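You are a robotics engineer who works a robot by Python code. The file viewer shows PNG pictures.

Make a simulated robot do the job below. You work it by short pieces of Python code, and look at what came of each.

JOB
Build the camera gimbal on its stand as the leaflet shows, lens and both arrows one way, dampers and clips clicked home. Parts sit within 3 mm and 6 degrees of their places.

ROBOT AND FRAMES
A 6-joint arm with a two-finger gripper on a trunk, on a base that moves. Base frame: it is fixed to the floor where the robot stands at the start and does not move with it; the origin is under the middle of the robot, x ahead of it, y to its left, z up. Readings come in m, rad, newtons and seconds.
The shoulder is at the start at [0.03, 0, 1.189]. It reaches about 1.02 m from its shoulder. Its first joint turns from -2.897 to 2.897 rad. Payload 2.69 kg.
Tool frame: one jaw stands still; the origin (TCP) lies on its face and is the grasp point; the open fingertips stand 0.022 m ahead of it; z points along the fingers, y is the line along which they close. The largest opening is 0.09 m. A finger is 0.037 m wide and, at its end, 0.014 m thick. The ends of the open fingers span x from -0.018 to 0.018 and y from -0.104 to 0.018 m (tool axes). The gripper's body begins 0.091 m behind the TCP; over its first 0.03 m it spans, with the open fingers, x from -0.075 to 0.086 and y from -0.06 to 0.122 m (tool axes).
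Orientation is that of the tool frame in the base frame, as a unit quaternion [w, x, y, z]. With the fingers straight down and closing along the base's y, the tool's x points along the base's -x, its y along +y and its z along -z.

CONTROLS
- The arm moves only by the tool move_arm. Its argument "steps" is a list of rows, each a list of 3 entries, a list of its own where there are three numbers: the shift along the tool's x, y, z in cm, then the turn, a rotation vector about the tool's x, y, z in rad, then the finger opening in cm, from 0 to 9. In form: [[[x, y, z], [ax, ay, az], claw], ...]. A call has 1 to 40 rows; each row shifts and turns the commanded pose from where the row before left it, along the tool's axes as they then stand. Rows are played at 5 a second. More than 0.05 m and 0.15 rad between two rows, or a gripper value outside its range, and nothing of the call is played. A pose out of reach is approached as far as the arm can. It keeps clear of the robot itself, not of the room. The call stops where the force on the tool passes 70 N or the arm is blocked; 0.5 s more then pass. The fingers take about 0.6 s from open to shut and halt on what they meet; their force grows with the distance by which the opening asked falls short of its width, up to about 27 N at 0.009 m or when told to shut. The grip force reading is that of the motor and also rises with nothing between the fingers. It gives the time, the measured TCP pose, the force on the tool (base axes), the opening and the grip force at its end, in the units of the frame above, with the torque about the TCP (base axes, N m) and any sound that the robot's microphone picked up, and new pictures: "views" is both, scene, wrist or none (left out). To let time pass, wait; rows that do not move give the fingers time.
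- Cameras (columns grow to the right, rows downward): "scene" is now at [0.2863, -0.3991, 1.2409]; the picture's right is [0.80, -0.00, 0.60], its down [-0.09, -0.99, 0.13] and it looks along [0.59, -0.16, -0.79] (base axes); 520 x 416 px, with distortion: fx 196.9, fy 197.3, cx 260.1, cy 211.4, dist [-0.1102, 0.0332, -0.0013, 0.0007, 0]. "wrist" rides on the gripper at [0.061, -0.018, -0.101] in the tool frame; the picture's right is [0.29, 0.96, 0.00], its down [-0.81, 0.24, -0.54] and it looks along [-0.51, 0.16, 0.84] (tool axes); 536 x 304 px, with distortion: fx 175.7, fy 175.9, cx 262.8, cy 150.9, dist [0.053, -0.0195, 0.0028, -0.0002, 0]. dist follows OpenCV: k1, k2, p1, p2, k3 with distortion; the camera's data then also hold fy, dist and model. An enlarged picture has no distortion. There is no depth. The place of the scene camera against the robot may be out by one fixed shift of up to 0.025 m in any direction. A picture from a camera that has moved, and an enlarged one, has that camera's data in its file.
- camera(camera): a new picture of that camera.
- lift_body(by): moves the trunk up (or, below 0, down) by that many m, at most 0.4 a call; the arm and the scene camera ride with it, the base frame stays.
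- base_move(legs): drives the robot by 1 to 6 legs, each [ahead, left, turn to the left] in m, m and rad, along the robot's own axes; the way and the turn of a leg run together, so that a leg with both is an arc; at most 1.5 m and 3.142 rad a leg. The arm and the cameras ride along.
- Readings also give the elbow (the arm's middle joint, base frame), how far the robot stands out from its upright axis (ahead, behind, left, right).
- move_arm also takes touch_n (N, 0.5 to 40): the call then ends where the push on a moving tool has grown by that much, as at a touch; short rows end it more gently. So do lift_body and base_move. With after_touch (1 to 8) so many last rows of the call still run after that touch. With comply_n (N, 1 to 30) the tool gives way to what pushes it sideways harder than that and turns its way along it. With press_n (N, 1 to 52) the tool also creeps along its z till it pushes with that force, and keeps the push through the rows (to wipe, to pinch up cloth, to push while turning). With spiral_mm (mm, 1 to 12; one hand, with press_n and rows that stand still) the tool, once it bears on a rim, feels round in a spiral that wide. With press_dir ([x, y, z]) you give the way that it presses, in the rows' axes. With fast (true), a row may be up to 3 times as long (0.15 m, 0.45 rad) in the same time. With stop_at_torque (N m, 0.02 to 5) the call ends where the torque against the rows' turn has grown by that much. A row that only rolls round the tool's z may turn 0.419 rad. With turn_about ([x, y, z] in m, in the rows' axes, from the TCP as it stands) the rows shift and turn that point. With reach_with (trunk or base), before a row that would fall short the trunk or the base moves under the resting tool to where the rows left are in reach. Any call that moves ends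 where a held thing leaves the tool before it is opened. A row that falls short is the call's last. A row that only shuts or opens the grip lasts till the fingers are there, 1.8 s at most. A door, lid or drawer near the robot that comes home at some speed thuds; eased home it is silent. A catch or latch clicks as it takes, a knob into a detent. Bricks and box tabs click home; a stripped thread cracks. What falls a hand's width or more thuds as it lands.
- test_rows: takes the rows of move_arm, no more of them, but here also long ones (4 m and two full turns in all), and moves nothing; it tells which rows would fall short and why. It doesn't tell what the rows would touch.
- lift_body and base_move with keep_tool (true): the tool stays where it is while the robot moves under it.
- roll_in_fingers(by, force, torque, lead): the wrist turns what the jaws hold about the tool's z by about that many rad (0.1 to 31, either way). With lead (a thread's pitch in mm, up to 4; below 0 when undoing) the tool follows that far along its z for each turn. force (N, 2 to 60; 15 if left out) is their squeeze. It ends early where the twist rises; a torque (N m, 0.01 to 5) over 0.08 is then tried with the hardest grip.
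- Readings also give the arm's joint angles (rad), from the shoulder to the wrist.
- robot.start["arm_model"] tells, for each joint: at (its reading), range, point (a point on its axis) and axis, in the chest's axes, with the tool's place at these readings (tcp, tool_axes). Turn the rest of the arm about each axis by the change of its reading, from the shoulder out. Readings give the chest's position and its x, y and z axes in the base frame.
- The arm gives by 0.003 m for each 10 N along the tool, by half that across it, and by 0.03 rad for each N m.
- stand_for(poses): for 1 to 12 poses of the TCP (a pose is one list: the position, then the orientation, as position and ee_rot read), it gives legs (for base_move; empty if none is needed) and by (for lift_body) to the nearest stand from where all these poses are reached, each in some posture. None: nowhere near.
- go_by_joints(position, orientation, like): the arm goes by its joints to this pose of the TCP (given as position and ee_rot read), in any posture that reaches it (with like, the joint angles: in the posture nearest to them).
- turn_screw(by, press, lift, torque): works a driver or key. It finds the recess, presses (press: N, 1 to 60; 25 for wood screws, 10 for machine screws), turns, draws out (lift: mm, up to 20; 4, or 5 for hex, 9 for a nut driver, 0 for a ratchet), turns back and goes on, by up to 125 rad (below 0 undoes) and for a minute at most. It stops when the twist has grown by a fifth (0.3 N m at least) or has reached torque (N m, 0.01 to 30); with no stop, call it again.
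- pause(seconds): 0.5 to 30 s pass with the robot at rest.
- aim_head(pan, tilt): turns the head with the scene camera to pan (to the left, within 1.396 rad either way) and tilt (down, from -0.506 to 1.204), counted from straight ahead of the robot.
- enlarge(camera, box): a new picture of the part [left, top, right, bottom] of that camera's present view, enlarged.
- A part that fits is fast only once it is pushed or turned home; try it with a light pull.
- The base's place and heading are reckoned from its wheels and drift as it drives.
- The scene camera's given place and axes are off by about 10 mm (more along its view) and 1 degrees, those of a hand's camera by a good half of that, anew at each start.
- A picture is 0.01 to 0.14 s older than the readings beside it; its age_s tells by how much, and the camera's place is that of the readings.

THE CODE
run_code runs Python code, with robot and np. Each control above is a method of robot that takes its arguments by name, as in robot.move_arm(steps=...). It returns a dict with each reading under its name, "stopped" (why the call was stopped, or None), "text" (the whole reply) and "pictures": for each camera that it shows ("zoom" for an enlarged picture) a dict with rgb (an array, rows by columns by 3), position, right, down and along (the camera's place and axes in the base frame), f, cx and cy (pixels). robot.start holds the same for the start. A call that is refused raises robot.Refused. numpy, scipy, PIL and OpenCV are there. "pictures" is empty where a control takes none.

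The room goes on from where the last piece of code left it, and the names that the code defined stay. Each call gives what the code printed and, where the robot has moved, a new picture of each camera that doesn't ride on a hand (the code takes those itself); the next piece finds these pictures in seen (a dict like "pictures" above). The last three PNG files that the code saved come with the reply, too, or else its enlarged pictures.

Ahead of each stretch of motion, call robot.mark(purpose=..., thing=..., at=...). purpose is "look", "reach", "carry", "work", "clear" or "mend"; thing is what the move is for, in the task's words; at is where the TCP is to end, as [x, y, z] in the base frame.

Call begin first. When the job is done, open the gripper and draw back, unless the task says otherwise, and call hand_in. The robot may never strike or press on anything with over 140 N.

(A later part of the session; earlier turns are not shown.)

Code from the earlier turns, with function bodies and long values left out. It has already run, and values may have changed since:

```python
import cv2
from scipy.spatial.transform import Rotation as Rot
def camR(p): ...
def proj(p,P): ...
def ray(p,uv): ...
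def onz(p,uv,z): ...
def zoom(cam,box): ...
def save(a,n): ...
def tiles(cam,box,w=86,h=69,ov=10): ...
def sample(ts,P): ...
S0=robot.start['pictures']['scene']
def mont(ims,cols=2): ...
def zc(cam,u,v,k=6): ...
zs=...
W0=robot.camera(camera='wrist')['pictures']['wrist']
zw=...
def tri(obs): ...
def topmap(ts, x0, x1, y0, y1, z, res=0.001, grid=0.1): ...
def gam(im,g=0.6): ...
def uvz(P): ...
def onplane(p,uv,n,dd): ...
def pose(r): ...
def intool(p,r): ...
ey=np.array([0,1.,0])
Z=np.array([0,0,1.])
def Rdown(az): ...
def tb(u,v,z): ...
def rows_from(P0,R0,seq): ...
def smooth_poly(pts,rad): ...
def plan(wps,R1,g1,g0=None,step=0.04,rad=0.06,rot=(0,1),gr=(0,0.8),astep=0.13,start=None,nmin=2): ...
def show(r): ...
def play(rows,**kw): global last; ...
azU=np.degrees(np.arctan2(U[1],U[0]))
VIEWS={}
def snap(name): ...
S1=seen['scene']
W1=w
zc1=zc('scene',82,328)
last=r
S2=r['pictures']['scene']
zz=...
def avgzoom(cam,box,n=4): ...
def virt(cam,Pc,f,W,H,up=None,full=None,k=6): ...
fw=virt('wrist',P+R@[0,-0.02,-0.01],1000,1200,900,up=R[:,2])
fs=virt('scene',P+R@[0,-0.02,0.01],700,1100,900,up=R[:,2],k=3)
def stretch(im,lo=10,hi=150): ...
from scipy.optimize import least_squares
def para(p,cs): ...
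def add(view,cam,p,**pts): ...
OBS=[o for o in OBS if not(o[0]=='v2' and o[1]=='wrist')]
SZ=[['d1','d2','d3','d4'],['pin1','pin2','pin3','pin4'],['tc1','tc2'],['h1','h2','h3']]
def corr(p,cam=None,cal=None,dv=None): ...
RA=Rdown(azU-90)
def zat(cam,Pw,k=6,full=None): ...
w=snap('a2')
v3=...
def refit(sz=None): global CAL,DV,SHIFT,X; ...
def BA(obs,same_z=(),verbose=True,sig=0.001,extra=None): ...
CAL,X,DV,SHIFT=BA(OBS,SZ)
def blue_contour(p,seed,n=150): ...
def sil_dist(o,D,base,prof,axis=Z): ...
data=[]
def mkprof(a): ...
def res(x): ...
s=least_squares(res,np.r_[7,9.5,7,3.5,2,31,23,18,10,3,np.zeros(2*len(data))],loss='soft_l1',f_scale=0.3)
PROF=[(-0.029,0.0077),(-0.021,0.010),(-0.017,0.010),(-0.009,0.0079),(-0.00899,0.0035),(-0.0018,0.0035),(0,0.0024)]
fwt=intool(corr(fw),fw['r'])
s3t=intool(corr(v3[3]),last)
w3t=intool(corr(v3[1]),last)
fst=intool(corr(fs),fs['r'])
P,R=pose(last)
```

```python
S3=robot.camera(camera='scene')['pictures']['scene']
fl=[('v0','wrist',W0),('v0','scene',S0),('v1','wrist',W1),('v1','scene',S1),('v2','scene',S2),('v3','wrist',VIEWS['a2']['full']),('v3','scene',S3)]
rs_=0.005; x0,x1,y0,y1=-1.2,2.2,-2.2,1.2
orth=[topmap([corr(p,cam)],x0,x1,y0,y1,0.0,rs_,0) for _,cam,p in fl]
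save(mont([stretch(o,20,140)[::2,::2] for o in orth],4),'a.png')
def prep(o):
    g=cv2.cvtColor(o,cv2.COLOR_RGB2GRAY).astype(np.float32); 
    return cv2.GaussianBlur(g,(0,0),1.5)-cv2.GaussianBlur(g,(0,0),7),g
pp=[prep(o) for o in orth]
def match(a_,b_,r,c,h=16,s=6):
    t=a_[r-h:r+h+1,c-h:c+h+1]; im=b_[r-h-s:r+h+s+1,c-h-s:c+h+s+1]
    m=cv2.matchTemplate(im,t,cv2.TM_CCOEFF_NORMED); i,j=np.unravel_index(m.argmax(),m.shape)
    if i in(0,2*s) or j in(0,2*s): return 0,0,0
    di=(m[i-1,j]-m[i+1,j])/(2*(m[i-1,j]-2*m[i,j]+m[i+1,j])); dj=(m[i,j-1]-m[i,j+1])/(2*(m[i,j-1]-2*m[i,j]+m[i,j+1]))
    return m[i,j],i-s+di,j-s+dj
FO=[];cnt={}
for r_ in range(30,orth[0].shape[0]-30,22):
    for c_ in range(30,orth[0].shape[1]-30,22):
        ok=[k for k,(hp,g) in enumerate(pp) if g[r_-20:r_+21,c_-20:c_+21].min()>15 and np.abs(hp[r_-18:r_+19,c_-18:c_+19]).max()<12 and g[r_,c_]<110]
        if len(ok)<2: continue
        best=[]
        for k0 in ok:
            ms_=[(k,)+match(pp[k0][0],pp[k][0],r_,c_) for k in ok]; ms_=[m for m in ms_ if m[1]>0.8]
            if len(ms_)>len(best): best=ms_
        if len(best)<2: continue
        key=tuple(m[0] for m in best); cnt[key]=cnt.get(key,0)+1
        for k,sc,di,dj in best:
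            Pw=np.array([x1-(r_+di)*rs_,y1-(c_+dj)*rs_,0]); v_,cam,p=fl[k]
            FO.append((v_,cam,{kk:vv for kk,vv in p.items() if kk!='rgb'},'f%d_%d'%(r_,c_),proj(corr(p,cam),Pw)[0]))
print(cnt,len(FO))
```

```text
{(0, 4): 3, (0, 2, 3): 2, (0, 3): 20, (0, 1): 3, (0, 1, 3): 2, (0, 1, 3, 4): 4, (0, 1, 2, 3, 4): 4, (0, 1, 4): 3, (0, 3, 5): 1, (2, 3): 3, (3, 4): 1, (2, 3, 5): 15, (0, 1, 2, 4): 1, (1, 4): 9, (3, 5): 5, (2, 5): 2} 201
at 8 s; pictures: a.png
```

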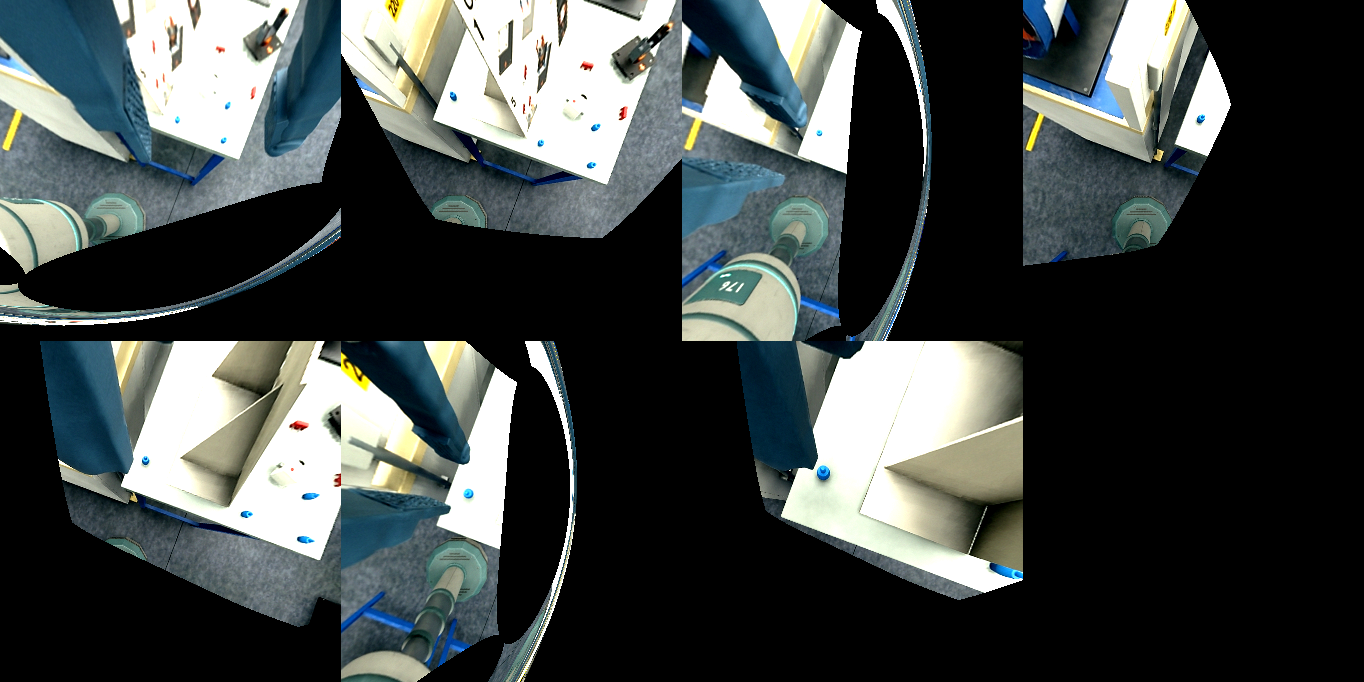

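```python
import time
t=time.time()
def floorz(cal,Xd): return np.array([v[2]/0.003 for k,v in Xd.items() if k[0]=='f' and '_' in k])
CAL,X,DV,SHIFT=BA(OBS+FO,SZ,extra=floorz,sig=0.0012)
print(time.time()-t)
print({k:v.round(4).tolist() for k,v in X.items() if '_' not in k}); print({k:(v*1000).round(2).tolist() for k,v in DV.items()})
def fingers():
    fwt=intool(corr(fw),fw['r']); s3t=intool(corr(v3[3]),v3[3]['r']); w3t=intool(corr(v3[1]),v3[1]['r']); fst=intool(corr(fs),fs['r'])
    print(fwt['position'],s3t['position'])
    print('outer corner',tri([(w3t,(160,64)),(s3t,(370,170))]))
    print('inner corner',tri([(w3t,(100,45)),(s3t,(322,311))]))
    print('moving pad corner',tri([(fwt,(362,262)),(fst,(421,586))]))
fingers()
P,R=pose(last); print('damper tip in tool',R.T@(X['d4']-P))
```

```text
cost 68.23803126736792 rms mrad 0.9751311967626156
wrist [-0.84  2.49  0.46 -7.51  0.97 -2.52] sd [1.1  1.65 2.54 0.83 1.05 0.93]
scene [-5.19  3.16 10.72 16.33 15.07 -9.43] sd [0.56 0.7  0.9  0.99 0.86 0.87] shift [ 8.52  1.86 -0.86 -0.   -0.   -0.86]
worst [('v0', 'wrist', 'f162_206', 6.3), ('v0', 'wrist', 'f140_206', 4.6), ('v2', 'scene', 'f360_316', 3.9), ('v0', 'wrist', 'tc1', 3.5), ('v1', 'wrist', 'd4', 3.4)]
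3.0179874897003174
{'arr': [0.9299, -0.8802, 0.8328], 'arr2': [0.6826, -0.8538, 0.8417], 'bolt1': [0.8726, -0.853, 0.8337], 'bolt3': [0.9259, -0.6812, 0.8394], 'btn': [0.565, -0.6186, 0.865], 'd1': [0.3808, -0.6932, 0.851], 'd2': [0.5034, -0.7078, 0.8511], 'd3': [0.4525, -0.5296, 0.851], 'd4': [0.6033, -0.2474, 0.851], 'h1': [0.6683, -0.8161, 0.8412], 'h2': [0.7132, -0.8779, 0.8412], 'h3': [0.73, -0.7718, 0.8412], 'lb': [0.5408, -0.3056, 0.8254], 'pc4': [1.0294, -0.7582, 0.8689], 'pin1': [0.9146, -0.813, 0.8731], 'pin2': [0.986, -0.8398, 0.8731], 'pin3': [0.941, -0.7414, 0.8731], 'pin4': [1.0123, -0.7683, 0.8731], 'tc1': [0.3214, -0.7524, 0.8218], 'tc2': [0.5339, -0.1754, 0.8218]}
{'v0': [0.02, -0.01, -0.04, -0.6, -0.0, 0.7], 'v1': [0.06, 0.05, 0.08, 0.74, 0.45, 0.09], 'v2': [-0.02, -0.04, 0.0, -0.01, -0.36, -0.78], 'v3': [-0.05, 0.01, -0.03, -0.24, -0.14, -0.06]}
[ 0.0576 -0.0173 -0.1016] [ 0.0325  0.0277 -0.037 ]
outer corner (array([0.017 , 0.0113, 0.018 ]), [np.float64(0.0), np.float64(0.0)])
inner corner (array([0.0171, 0.0038, 0.0184]), [np.float64(0.1), np.float64(0.1)])
moving pad corner (array([ 0.0133, -0.0454,  0.0019]), [np.float64(0.8), np.float64(0.8)])
damper tip in tool [ 0.0065 -0.0191  0.0979]
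at 8 s; pictures: none, as the robot has not moved
```

```python
g=X['d4']+RA@[0,0.0113,0]; g[2]=0.8455
robot.mark(purpose='reach',thing='damper',at=g.tolist())
rows=plan([g+Z*0.04+RA@[0,0.003,0],g],RA,3.2,4.5,step=0.018,rad=0.03)
play(rows)
P,R=pose(last)
fw2=virt('wrist',P+R@[0,-0.012,0.005],1600,1000,800,up=R[:,2])
def draw(p,pts=(),lines=(),im=None,col=(255,0,255)):
    q=corr(p); im=(p['rgb'] if im is None else im).copy()
    for pt in pts:
        u=proj(q,pt)[0]; cv2.drawMarker(im,(int(round(u[0])),int(round(u[1]))),col,cv2.MARKER_CROSS,9,1)
    for l in lines:
        cv2.polylines(im,[(proj(q,np.array(l))*16).round().astype(np.int32)],False,col,1,cv2.LINE_AA,4)
    return im
def circ(c,r,ax=Z):
    a_=np.cross(ax,[1,0.1,0.01]);a_/=np.linalg.norm(a_);b_=np.cross(ax,a_);t=np.linspace(0,2*np.pi,40)[:,None]
    return c+r*(np.cos(t)*a_+np.sin(t)*b_)
save(draw(fw2,[X['d4']],[circ(X['d4']+Z*z,r) for z,r in PROF[:4]],gam(fw2,0.7)),'a.png')
print('damper tip in tool',R.T@(X['d4']-P))
```

```text
t 9.9 pos [ 0.5939 -0.2431  0.8472] az -111.86 z-axis [ 0.0005  0.0028 -1.    ] F [0.0, 0.0, 0.7] T [-0.01, -0.01, 0.0] w 0.0331 gf 0.1 stopped None
    joint angles: [0.41, 1.005, 0.0, 1.529, 0.007, 0.604, -1.606]
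    joints allow a turn about the tool's z of: [4.538, -1.396]
damper tip in tool [ 0.0004 -0.0103 -0.0038]
at 10 s; pictures: scene, a.png
```

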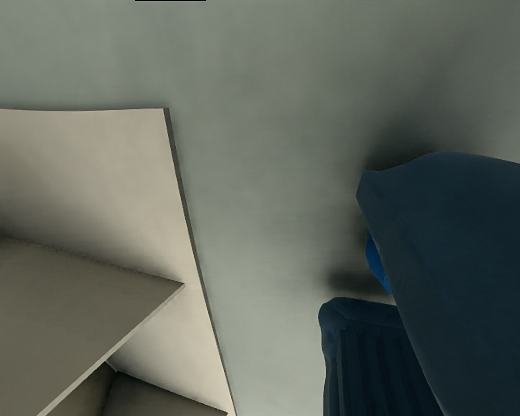

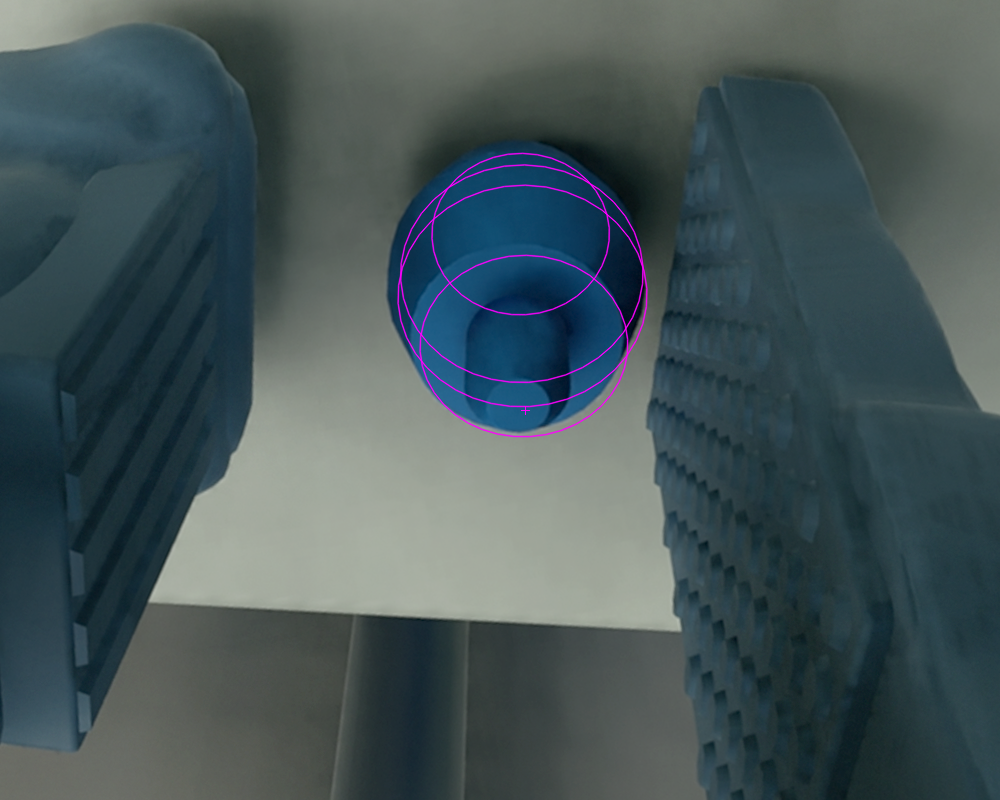

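```python
add('v4','wrist',fw2,d4=(518,404))
play([[[0,-0.05,0.08],[0,0,0],2.7],[[0,-0.04,0.06],[0,0,0],2.3],[[0,0,0],[0,0,0],1.9],[[0,0,0],[0,0,0],1.0],[[0,0,0],[0,0,0],1.0]])
P,R=pose(last)
fw3=virt('wrist',P+R@[0,-0.012,0.005],1600,1000,800,up=R[:,2])
save(draw(fw3,[X['d4']],[circ(X['d4']+Z*z,r) for z,r in PROF[:4]],gam(fw3,0.7)),'a.png')
print('damper tip in tool',R.T@(X['d4']-P))
```

```text
t 11.9 pos [ 0.5947 -0.2428  0.8445] az -111.76 z-axis [-0.0028  0.0005 -1.    ] F [0.7, -0.3, -0.8] T [0.0, -0.02, 0.01] w 0.0178 gf 25.7 stopped None
    mean force: [-0.08, -0.08, -0.14]
    joint angles: [0.407, 1.011, 0.0, 1.522, 0.0, 0.607, -1.597]
    joints allow a turn about the tool's z of: [4.538, -1.396]
damper tip in tool [ 0.001  -0.0097 -0.0066]
at 12 s; pictures: scene, a.png
```

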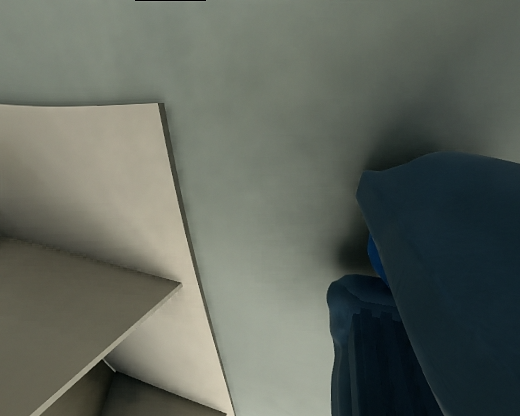

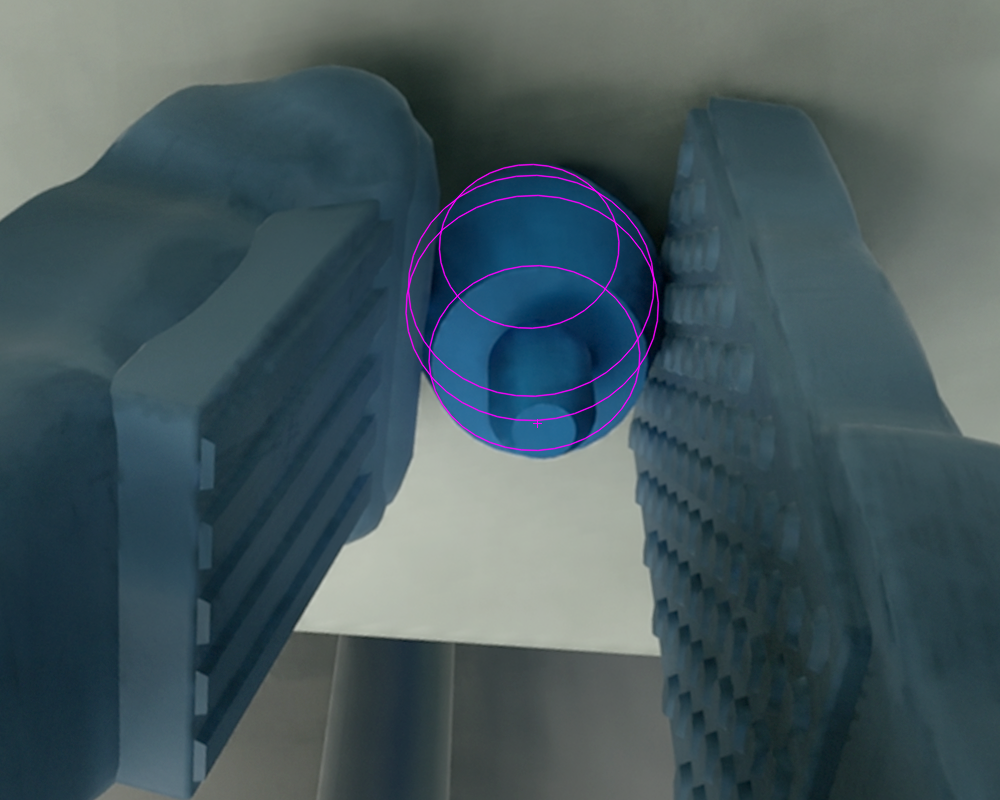

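```python
P,R=pose(last)
tgt=tb(-0.10,0.56,1.16)
robot.mark(purpose='carry',thing='damper',at=tgt.tolist())
rows=plan([P+Z*0.12,tb(-0.06,0.575,1.06),tgt],Rdown(azU-90+25),1.0,step=0.04,rad=0.08,rot=(0.6,1))
play(rows)
w=snap('a3'); S4=robot.camera(camera='scene')['pictures']['scene']
def sample(ts,P):
    sh=P.shape[:2]; Pf=P.reshape(-1,3)
    acc=np.zeros(sh+(3,)); ws=np.zeros(sh)
    for p in ts:
        uv=proj(p,Pf).reshape(sh+(2,)).astype(np.float32)
        H,W=p['rgb'].shape[:2]
        w=np.clip(np.minimum(np.minimum(uv[...,0],W-1-uv[...,0]),np.minimum(uv[...,1],H-1-uv[...,1])),0,None)
        d_=Pf-p['position']; w*=((d_@p['along'])>0.45*np.linalg.norm(d_,axis=1)).reshape(sh)
        if w.max()<=0: continue
        im=cv2.remap(p['rgb'],uv[...,0],uv[...,1],cv2.INTER_CUBIC)
        acc+=im*w[...,None]; ws+=w
    return (acc/np.maximum(ws,1e-6)[...,None]).clip(0,255).astype(np.uint8)
save(mont([topmap([corr(w,'wrist')],-1.6,1.4,-2.2,0.8,0,0.005,0.5),topmap([corr(S4,'scene')],-1.6,1.4,-2.2,0.8,0,0.005,0.5),topmap([corr(W1,'wrist')],-1.6,1.4,-2.2,0.8,0,0.005,0.5),topmap([corr(S2,'scene')],-1.6,1.4,-2.2,0.8,0,0.005,0.5)]),'a.png')
```

```text
t 14.9 pos [ 0.4086 -0.1892  1.1615] az -86.19 z-axis [-0.0001  0.0028 -1.    ] F [0.2, 0.1, 1.1] T [0.0, 0.05, 0.03] w 0.0178 gf 25.6 stopped None
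    joint angles: [0.468, 0.131, 0.0, 2.061, 0.003, 0.946, -2.107]
    joints allow a turn about the tool's z of: [5.061, -0.873]
at 15 s; pictures: scene, a.png
```

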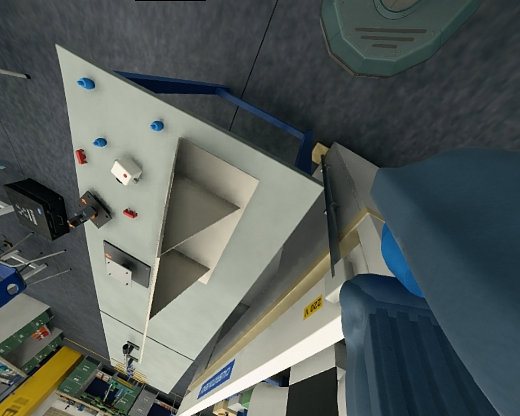

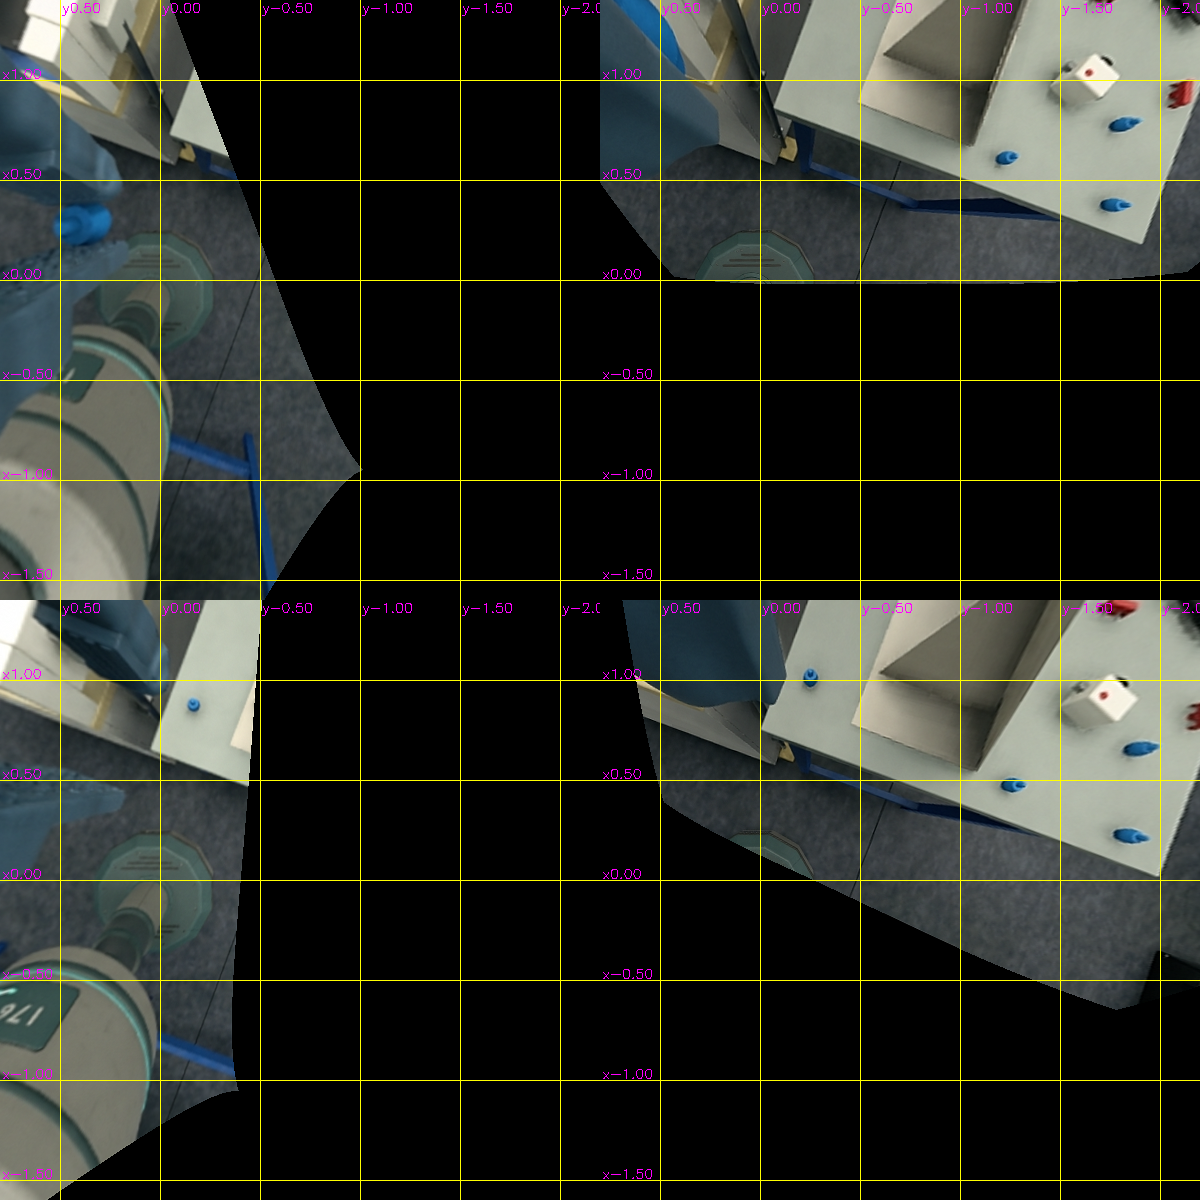

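```python
O=np.r_[X['tc1'][:2],0]; azU=-20.3; U=np.array([np.cos(np.radians(azU)),np.sin(np.radians(azU)),0]); V=np.array([-U[1],U[0],0])
XA=dict(X)
bx,by,bh=last['robot x, y, heading']
def R2(a): return np.array([[np.cos(a),-np.sin(a)],[np.sin(a),np.cos(a)]])
p0=np.array([bx,by]); p1=tb(-0.40,-0.10,0)[:2]; p3=tb(0.36,-0.38,0)[:2]
l1=R2(-bh)@(p1-p0); th=np.radians(azU+90)-bh
l2=l1/np.linalg.norm(l1)*0.38*th
p2=p1+R2(bh+th/2)@l2*np.sinc(th/2/np.pi)
l3=R2(-bh-th)@(p3-p2)
legs=[[*l1,0],[*l2,th],[*l3,0]]; legs=[[round(float(x),4) for x in l] for l in legs]; print(legs,uvz(np.r_[p2,0]))
robot.mark(purpose='carry',thing='damper',at=tb(0.55,0.03,1.16).tolist())
last=robot.base_move(legs=legs); print(last['text']); print(uvz(np.r_[last['robot x, y, heading'][:2],0]))
w=snap('b0'); save(cv2.resize(gam(w,0.8),None,fx=2,fy=2,interpolation=cv2.INTER_CUBIC),'a.png')
```

```text
[[-0.0924, -0.7057, 0.0], [-0.0599, -0.4576, 1.2145], [0.0116, -0.439, 0.0]] [[-0.079  -0.3916  0.    ]]
time: 24.1
position: [0.8249, -0.8862, 1.1614]
ee_rot: [-0.001, 0.991, -0.132, 0.003]
force: [-0.2, 0.5, 0.1]
torque: [-0.03, 0.01, -0.02]
gripper_width: 0.0178
grip_force: 25.3
joint angles: [0.461, 0.127, 0.0, 2.065, -0.003, 0.944, -2.094]
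elbow: [0.5899, -1.1195, 1.5861]
trunk travel left (down, up): [-0.257, 0.283]
robot x, y, heading: [0.5164, -1.2107, 1.245]
stands out: [0.469, 0.27, 0.27, 0.273]
chest position: [0.5164, -1.2098, 1.1883]
chest axes: [[0.3235, 0.9462, -0.0019], [-0.9462, 0.3235, 0.0002], [0.0008, 0.0018, 1.0]]
head pan, tilt: [0.248, 0.55]
cut short: leg 2
[[ 0.3419 -0.3621  0.    ]]
at 24 s; pictures: scene, a.png
```

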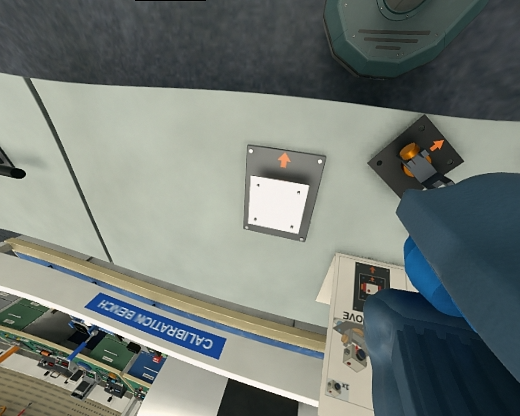

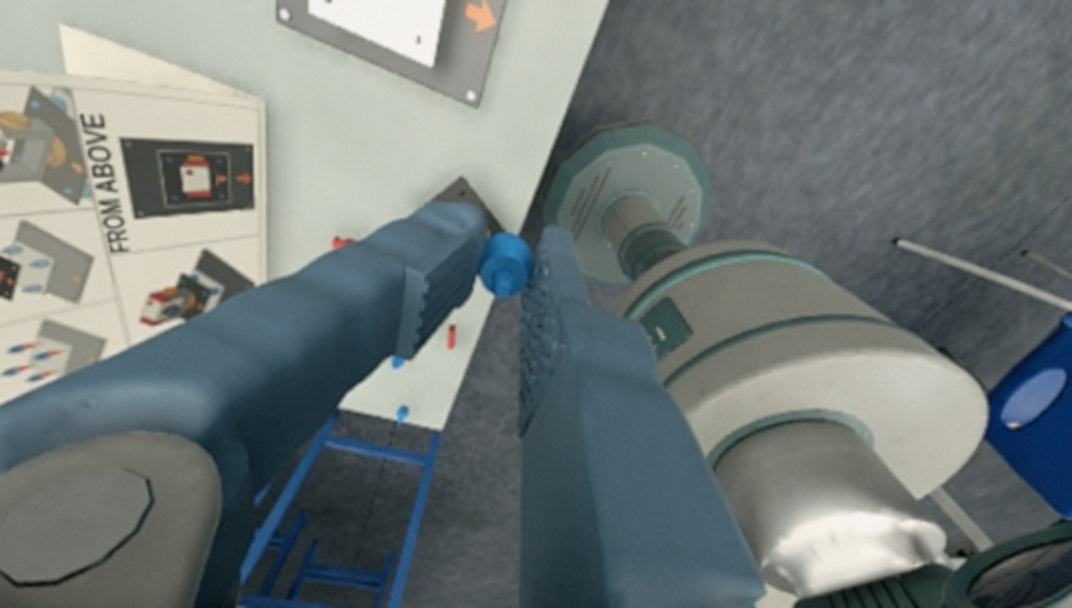

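```python
print(last['stopped'])
Sb0=robot.camera(camera='scene')['pictures']['scene']; Wb0=w
def zv(cam,u,v,k=6):
    p=zc(cam,u,v,k); p['cam']=cam; p['r']=last; return p
b0=[zv('scene',279,204),zv('scene',286,165),zv('scene',415,160,4),zv('wrist',208,28),zv('wrist',170,20),zv('wrist',205,190)]
save(mont(b0,3),'a.png')
lf=[zv('wrist',94,88),zv('wrist',98,152),zv('wrist',25,72),zv('scene',365,300),zv('scene',352,350),zv('wrist',25,130)]
save(mont(lf,3),'b.png')
```

```text
None
at 24 s; pictures: a.png, b.png
```

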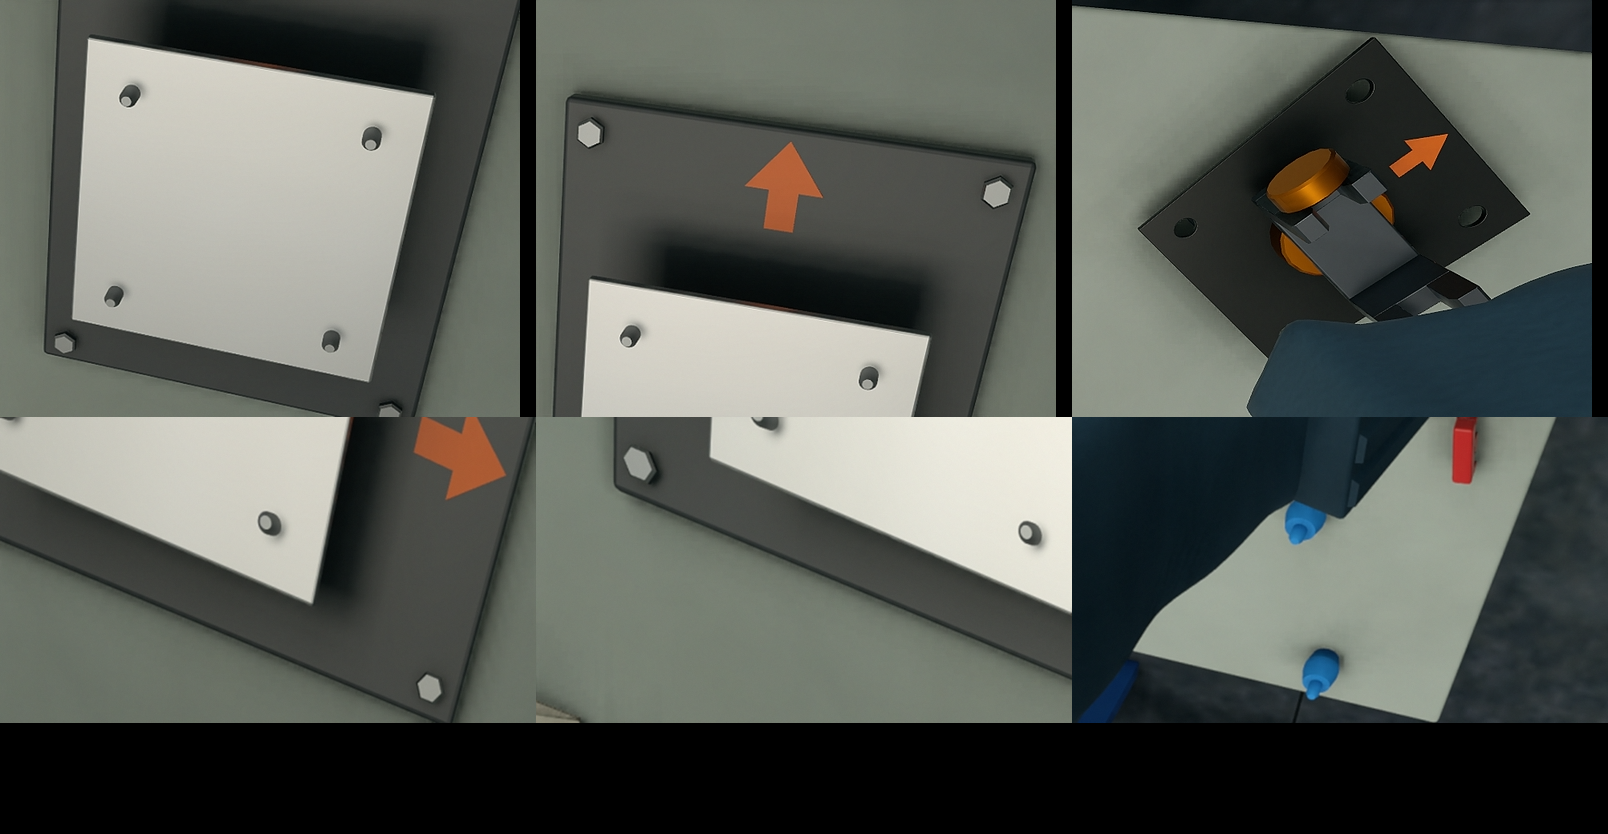

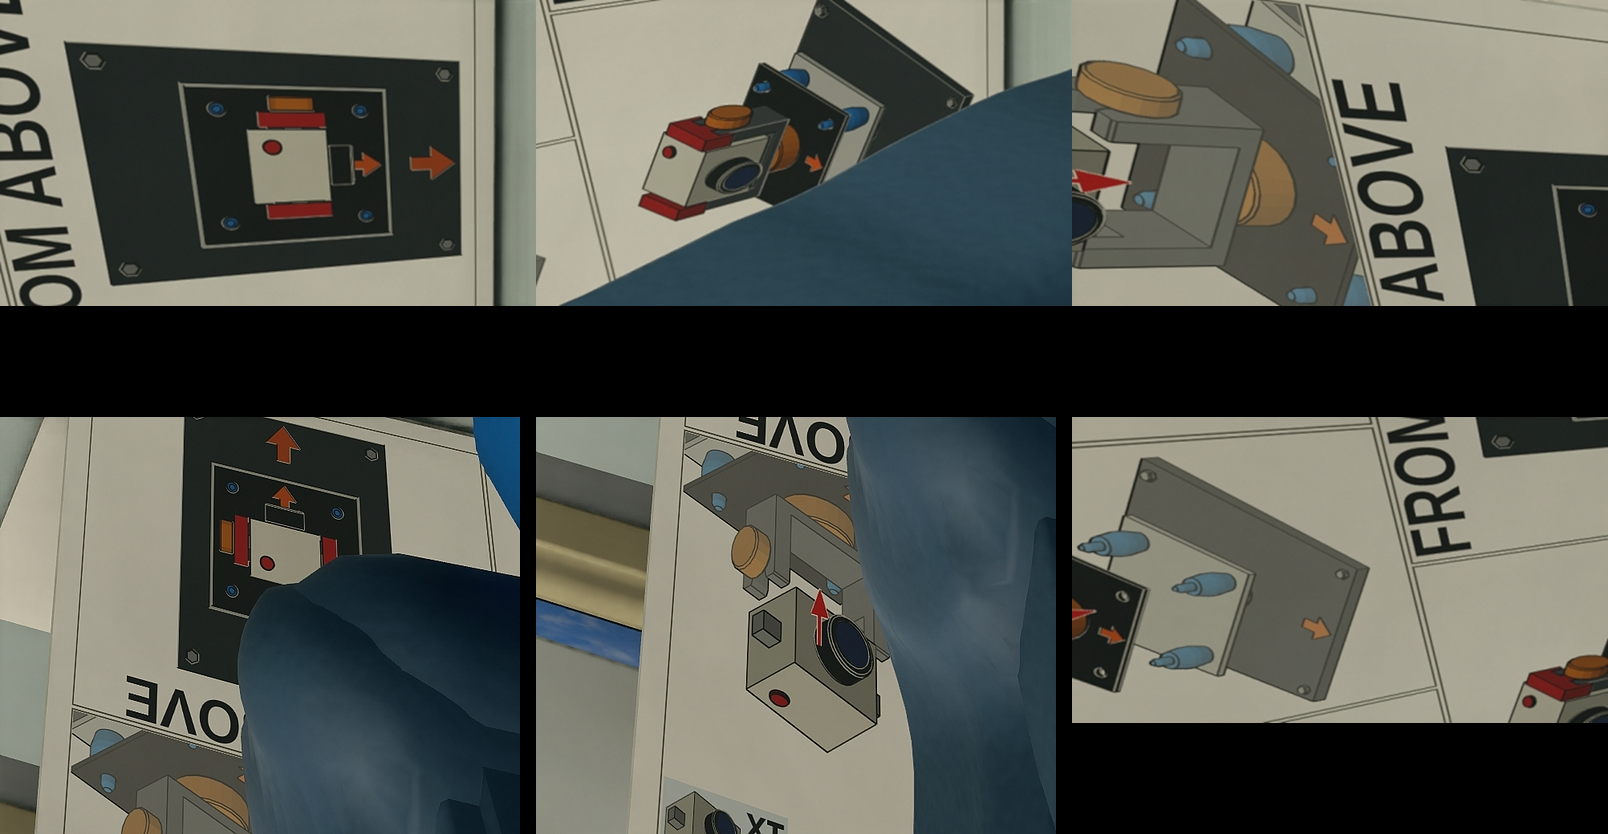

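```python
add('w0','scene',b0[0],Bpin2=(127,102),Bpin1=(371,145),Bpin4=(111,303),Bpin3=(330,347),Bpc2=(88,38),Bpc1=(433,98),Bpc3=(370,381),Bpc4=(72,319),Bbolt4=(64,344))
add('w0','scene',b0[1],Bbolt2=(53,134),Bbolt1=(460,193),Barr=(255,142))
add('w0','wrist',b0[3],Bpin1=(265,105),Bpc1=(312,187),Bbolt1=(429,271),Barr=(506,58))
add('w0','wrist',b0[4],Bbolt3=(102,46),Bpc3=(174,41))
add('w0','wrist',b0[5],Bd1=(239,279),Bd2=(222,123))
# rigid shift of the old map by the wrist camera alone
mm={'pin1':(b0[3],(265,105)),'bolt1':(b0[3],(429,271)),'arr':(b0[3],(506,58)),'d1':(b0[5],(239,279)),'d2':(b0[5],(222,123)),'tc1':(b0[5],(366,305))}
A_=np.array([XA[n] for n in mm]); B_=np.array([onz(corr(p),uv,XA[n][2])[0] for n,(p,uv) in mm.items()])
def rigid2(A_,B_):
    a_=A_[:,:2]-A_[:,:2].mean(0); b_=B_[:,:2]-B_[:,:2].mean(0)
    th=np.arctan2((a_[:,0]*b_[:,1]-a_[:,1]*b_[:,0]).sum(),(a_*b_).sum()); Rz=Rot.from_rotvec(Z*th).as_matrix()
    return Rz,B_.mean(0)-Rz@A_.mean(0),th
Rz,tz,th=rigid2(A_,B_); print(np.degrees(th),(B_-A_)*1000,(A_@Rz.T+tz-B_)*1000)
XB={k:Rz@v+tz for k,v in XA.items() if '_' not in k}
SHIFT0=SHIFT.copy(); SHIFT=np.array([0,0,SHIFT0[2]])
for n,uv in dict(pin2=(127,102),pin1=(371,145),pin4=(111,303),pin3=(330,347)).items(): print(n,XB[n],onz(corr(b0[0]),uv,XB[n][2])[0])
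```

```text
1.4555959891123311 [[ -7.4927  25.4176   0.    ]
 [ -7.8215  24.8952   0.    ]
 [ -5.94    24.9085   0.    ]
 [-12.2109  12.6855   0.    ]
 [-11.3219  16.662    0.    ]
 [-11.9979   9.0561   0.    ]] [[-1.3016  0.1561  0.    ]
 [ 0.0577 -0.3771  0.    ]
 [-1.1511  1.0743  0.    ]
 [ 0.5474 -0.7119  0.    ]
 [-0.0099 -1.5692  0.    ]
 [ 1.8575  1.4278  0.    ]]
pin2 [ 0.9779 -0.8124  0.8731] [ 0.9698 -0.8124  0.8731]
pin1 [ 0.9058 -0.7874  0.8731] [ 0.898  -0.788   0.8731]
pin4 [ 1.0023 -0.7402  0.8731] [ 0.9944 -0.7408  0.8731]
pin3 [ 0.9304 -0.7152  0.8731] [ 0.9224 -0.7169  0.8731]
at 24 s; pictures: none, as the robot has not moved
```

```python
SHIFT=SHIFT0.copy()
O=np.r_[XB['tc1'][:2],0]; azU=-18.9; U=np.array([np.cos(np.radians(azU)),np.sin(np.radians(azU)),0]); V=np.array([-U[1],U[0],0])
RA=Rdown(azU-90)
held=np.array([0.0007,-0.0092,0.0224]) # damper's bottom in the tool frame
tgt=XB['pin4']+Z*0.03-RA@held
robot.mark(purpose='carry',thing='damper',at=(tgt-Z*0.038).tolist())
rows=plan([tgt+Z*0.06,tgt],RA,1.0,step=0.035,rad=0.06,rot=(0,0.9),astep=0.145); print(len(rows))
play(rows)
w=snap('b1'); P,R=pose(last)
ctr=np.mean([XB['pin%d'%i] for i in(1,2,3,4)],0)
b1w=virt('wrist',ctr,1000,1200,1000,up=R[:,2]+0.5*R[:,0]); save(draw(b1w,[XB['pin%d'%i] for i in(1,2,3,4)]),'a.png')
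```

```text
15
t 27.4 pos [ 0.9943 -0.7372  0.9243] az -108.80 z-axis [-0.0033 -0.0023 -1.    ] F [1.2, 0.3, -1.0] T [-0.01, 0.0, 0.0] w 0.0178 gf 25.6 stopped None
    joint angles: [0.483, 0.932, 0.0, 1.412, 0.003, 0.799, -0.487]
    joints allow a turn about the tool's z of: [3.491, -2.443]
at 27 s; pictures: scene, a.png
```

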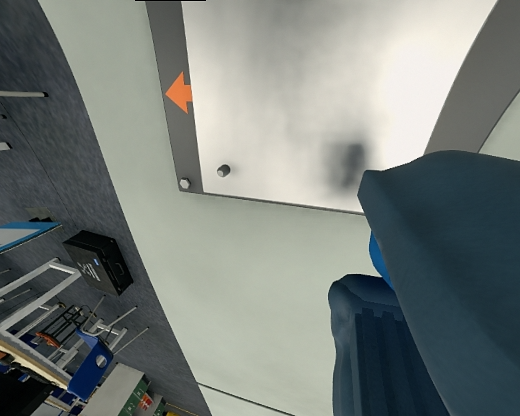

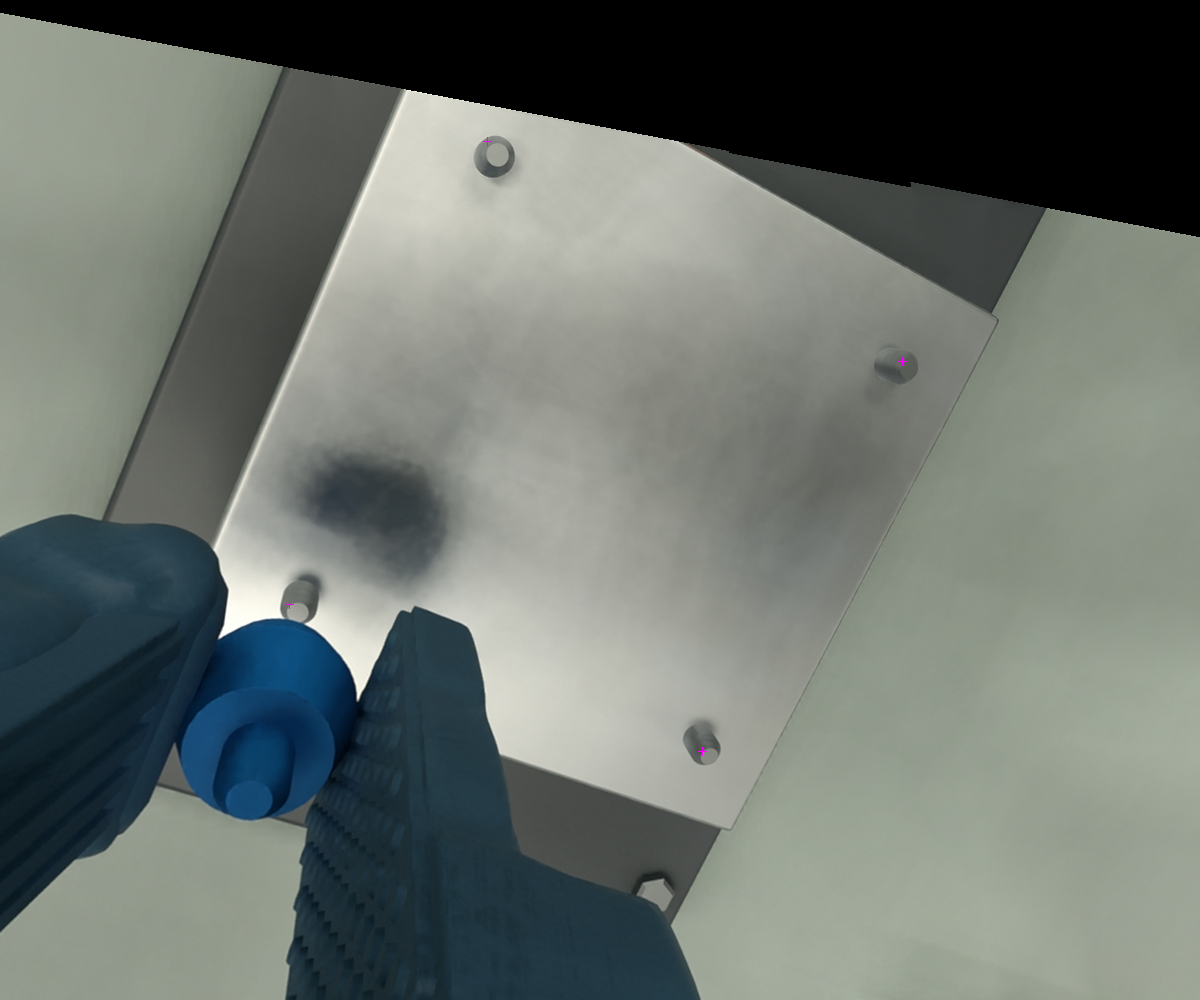

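```python
from scipy.ndimage import map_coordinates
def edgefit(pics,model,x0,sig0,search=(10,5,3),blur=1.0,thr=1.0,verbose=False):
    """pics: corrected pictures. model(x,pic)->(N,3) points,(N,3) tangents. Fits x to image edges."""
    x=np.array(x0,float); x0=x.copy(); sig0=np.array(sig0,float)
    ims=[cv2.GaussianBlur(255*(p['rgb'].astype(np.float32)/255)**0.6,(0,0),blur) for p in pics]
    for S in search:
        tg=[]
        for p,im in zip(pics,ims):
            Pm,T=model(x,p); u=proj(p,Pm); t=proj(p,Pm+1e-4*T)-u; t/=np.linalg.norm(t,axis=1,keepdims=True)+1e-12; n=np.stack([-t[:,1],t[:,0]],1)
            ss=np.arange(-S-1,S+1.01,0.25); q=u[:,None,:]+ss[None,:,None]*n[:,None,:]
            v=np.stack([map_coordinates(im[...,c_],[q[...,1],q[...,0]],order=1,mode='nearest') for c_ in range(3)],-1)
            gm=np.linalg.norm(v[:,8:]-v[:,:-8],axis=2)/2; sm=ss[4:-4]
            k=(gm*np.exp(-0.5*(sm/(S*1.0))**2)).argmax(1); gb=gm[np.arange(len(k)),k]
            H,W=im.shape[:2]; ok=(gb>thr)&(k>0)&(k<len(sm)-1)&(u[:,0]>S)&(u[:,0]<W-S)&(u[:,1]>S)&(u[:,1]<H-S)
            tg.append((u+sm[k][:,None]*n,n,ok))
        def res(x):
            return np.concatenate([(((proj(p,model(x,p)[0])-t_)*n).sum(1)*ok) for p,(t_,n,ok) in zip(pics,tg)]+[(x-x0)/sig0])
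        s=least_squares(res,x,loss='cauchy',f_scale=max(0.7,S/4),x_scale=sig0); x=s.x
    r_=s.fun[:-len(x)]; ok=np.concatenate([t[2] for t in tg])
    if verbose: print('edges',ok.sum(),'of',len(ok),'within 1px',(np.abs(r_[ok])<1).sum())
    return x
def ring(c,r,ax,n=40,a0=0,a1=2*np.pi,ref=None):
    ref=np.array([1.,0,0]) if ref is None else ref
    a_=ref-ax*(ref@ax);a_/=np.linalg.norm(a_);b_=np.cross(ax,a_);t=np.linspace(a0,a1,n)[:,None]
    return c+r*(np.cos(t)*a_+np.sin(t)*b_),-np.sin(t)*a_+np.cos(t)*b_
def seg(a_,b_,n=15):
    a_,b_=np.array(a_),np.array(b_); t=np.linspace(0.08,0.92,n)[:,None]; return a_+t*(b_-a_),np.tile((b_-a_)/np.linalg.norm(b_-a_),(n,1))
def cat(L): return np.concatenate([l[0] for l in L]),np.concatenate([l[1] for l in L])
def damper_edges(tip,ax,p,d=(0.00225,0.0035,0.0079,0.009,0.0099,0.017)):
    r4,r3,r2,h3,r1,h2=d; to=p['position']-tip; sd=np.cross(ax,to); sd/=np.linalg.norm(sd)
    return cat([ring(tip,r4,ax,30,ref=to),ring(tip-ax*h3,r2,ax,60,-2.6,2.6,ref=to),ring(tip-ax*0.021,r1,ax,30,-0.9,0.9,ref=to)]+[seg(tip-ax*0.002+k*sd*r3,tip-ax*h3+k*sd*r3,8) for k in(-1,1)])
def dots(p,Pm,im=None,col=(255,0,255)):
    im=(gam(p,0.7) if im is None else im).copy()
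    for u in proj(p,Pm): 
        if np.abs(u).max()<5000: cv2.circle(im,(int(round(u[0]*16)),int(round(u[1]*16))),12,col,-1,cv2.LINE_AA,4)
    return im
add('w1','wrist',b1w,Bpin2=(497,154),Bpin1=(906,367),Bpin4=(297,611),Bpin3=(709,756),Bpc1=(996,320),Bpc3=(730,830))
src=None
OB2=[(('v'+o[0] if o[0][0]=='w' else o[0]),)+o[1:] for o in OBS]
SZ=SZ+[['Bpin%d'%i for i in(1,2,3,4)]+['pin1'],['Bpc%d'%i for i in(1,2,3,4)]+['pc4']]
def refit():
    global CAL,X,DV,SHIFT
    OB2=[(('v'+o[0] if o[0][0]=='w' else o[0]),)+o[1:] for o in OBS]
    CAL,X,DV,SHIFT=BA(OB2+FO,SZ,extra=floorz,sig=0.0012)
    print({k:v.round(4).tolist() for k,v in X.items() if k[0]=='B' or k in('d4','tc2')})
refit(); fingers()
pins=[X['Bpin%d'%i] for i in(1,2,3,4)]; print([np.linalg.norm(pins[i]-pins[j]) for i,j in((0,1),(2,3),(0,2),(1,3))])
P,R=pose(last); hw=virt('wrist',P+R@[0,-0.009,0.015],1600,600,700,up=R[:,2])
def fit_held(hw,tip0=(0.0007,-0.0092,-0.0066),zs=0.0003,free=False):
    ht=intool(corr(hw),hw['r'])
    def model(x,p):
        ax=np.array([x[3],x[4],-1.]); ax/=np.linalg.norm(ax)
        return damper_edges(x[:3],ax,p,(x[5],x[6],x[7],0.009,x[8],0.017))
    x=edgefit([ht],model,list(tip0)+[0,0,0.00225,0.0035,0.0079,0.0099],[.003,.003,zs,.1,.1]+[3e-4 if free else 3e-5]*4,search=(14,8,4,2),verbose=True)
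    ax=np.array([x[3],x[4],-1.]); ax/=np.linalg.norm(ax)
    print('tip',x[:3]*1000,'tilt deg',np.degrees(x[3:5]),'radii',x[5:]*1000,'bottom',(x[:3]-ax*0.029)*1000)
    return x[:3],ax,dots(ht,model(x,ht)[0])
tip,ax,im1=fit_held(hw,free=True)
_,_,im2=fit_held(fw2,(0.0007,-0.0108,-0.0038),free=True)
save(mont([im1,im2]),'a.png')
```

```text
cost 75.13035491919749 rms mrad 0.9777831082449151
wrist [-2.11  3.23 -0.8  -7.8   1.13 -3.22] sd [0.46 1.49 2.18 0.74 0.87 0.86]
scene [-4.78  3.72 10.87 16.5  15.2  -9.66] sd [0.4  0.36 0.54 0.89 0.79 0.87] shift [ 9.05  1.54  0.51  0.   -0.    0.51]
worst [('v0', 'wrist', 'f162_206', 6.1), ('v0', 'wrist', 'f140_206', 4.8), ('v2', 'scene', 'f360_316', 3.9), ('v0', 'wrist', 'tc1', 3.8), ('v1', 'wrist', 'd4', 3.7)]
{'Barr': [0.9233, -0.8539, 0.8361], 'Bbolt1': [0.8645, -0.8267, 0.8349], 'Bpc1': [0.8873, -0.7959, 0.8687], 'Bpc3': [0.9212, -0.6956, 0.8687], 'Bpin1': [0.9067, -0.7865, 0.8754], 'Bpin2': [0.9778, -0.8109, 0.8754], 'Bpin3': [0.9306, -0.7148, 0.8754], 'Bpin4': [1.0023, -0.7395, 0.8754], 'd4': [0.6049, -0.2475, 0.8517], 'tc2': [0.5351, -0.1754, 0.8229]}
[ 0.0573 -0.0185 -0.1031] [ 0.0322  0.0265 -0.0384]
outer corner (array([0.0166, 0.0102, 0.0167]), [np.float64(0.0), np.float64(0.0)])
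inner corner (array([0.0167, 0.0026, 0.0171]), [np.float64(0.1), np.float64(0.1)])
moving pad corner (array([ 0.0129, -0.0467,  0.0006]), [np.float64(0.8), np.float64(0.8)])
[np.float64(0.07520861554912671), np.float64(0.07580906178999178), np.float64(0.07560090030676886), np.float64(0.0754847037747924)]
edges 130 of 136 within 1px 123
tip [  3.0022  -9.7892 -11.9747] tilt deg [-0.6082  0.7663] radii [2.1761 3.6924 7.762  9.8074] bottom [  3.31   -10.177   17.0211]
edges 91 of 136 within 1px 79
tip [ -0.25   -11.3675  -3.8419] tilt deg [-3.1254  2.3545] radii [ 2.4302  3.4129  8.1534 10.1135] bottom [  1.3282 -12.5564  25.0907]
at 27 s; pictures: a.png
```

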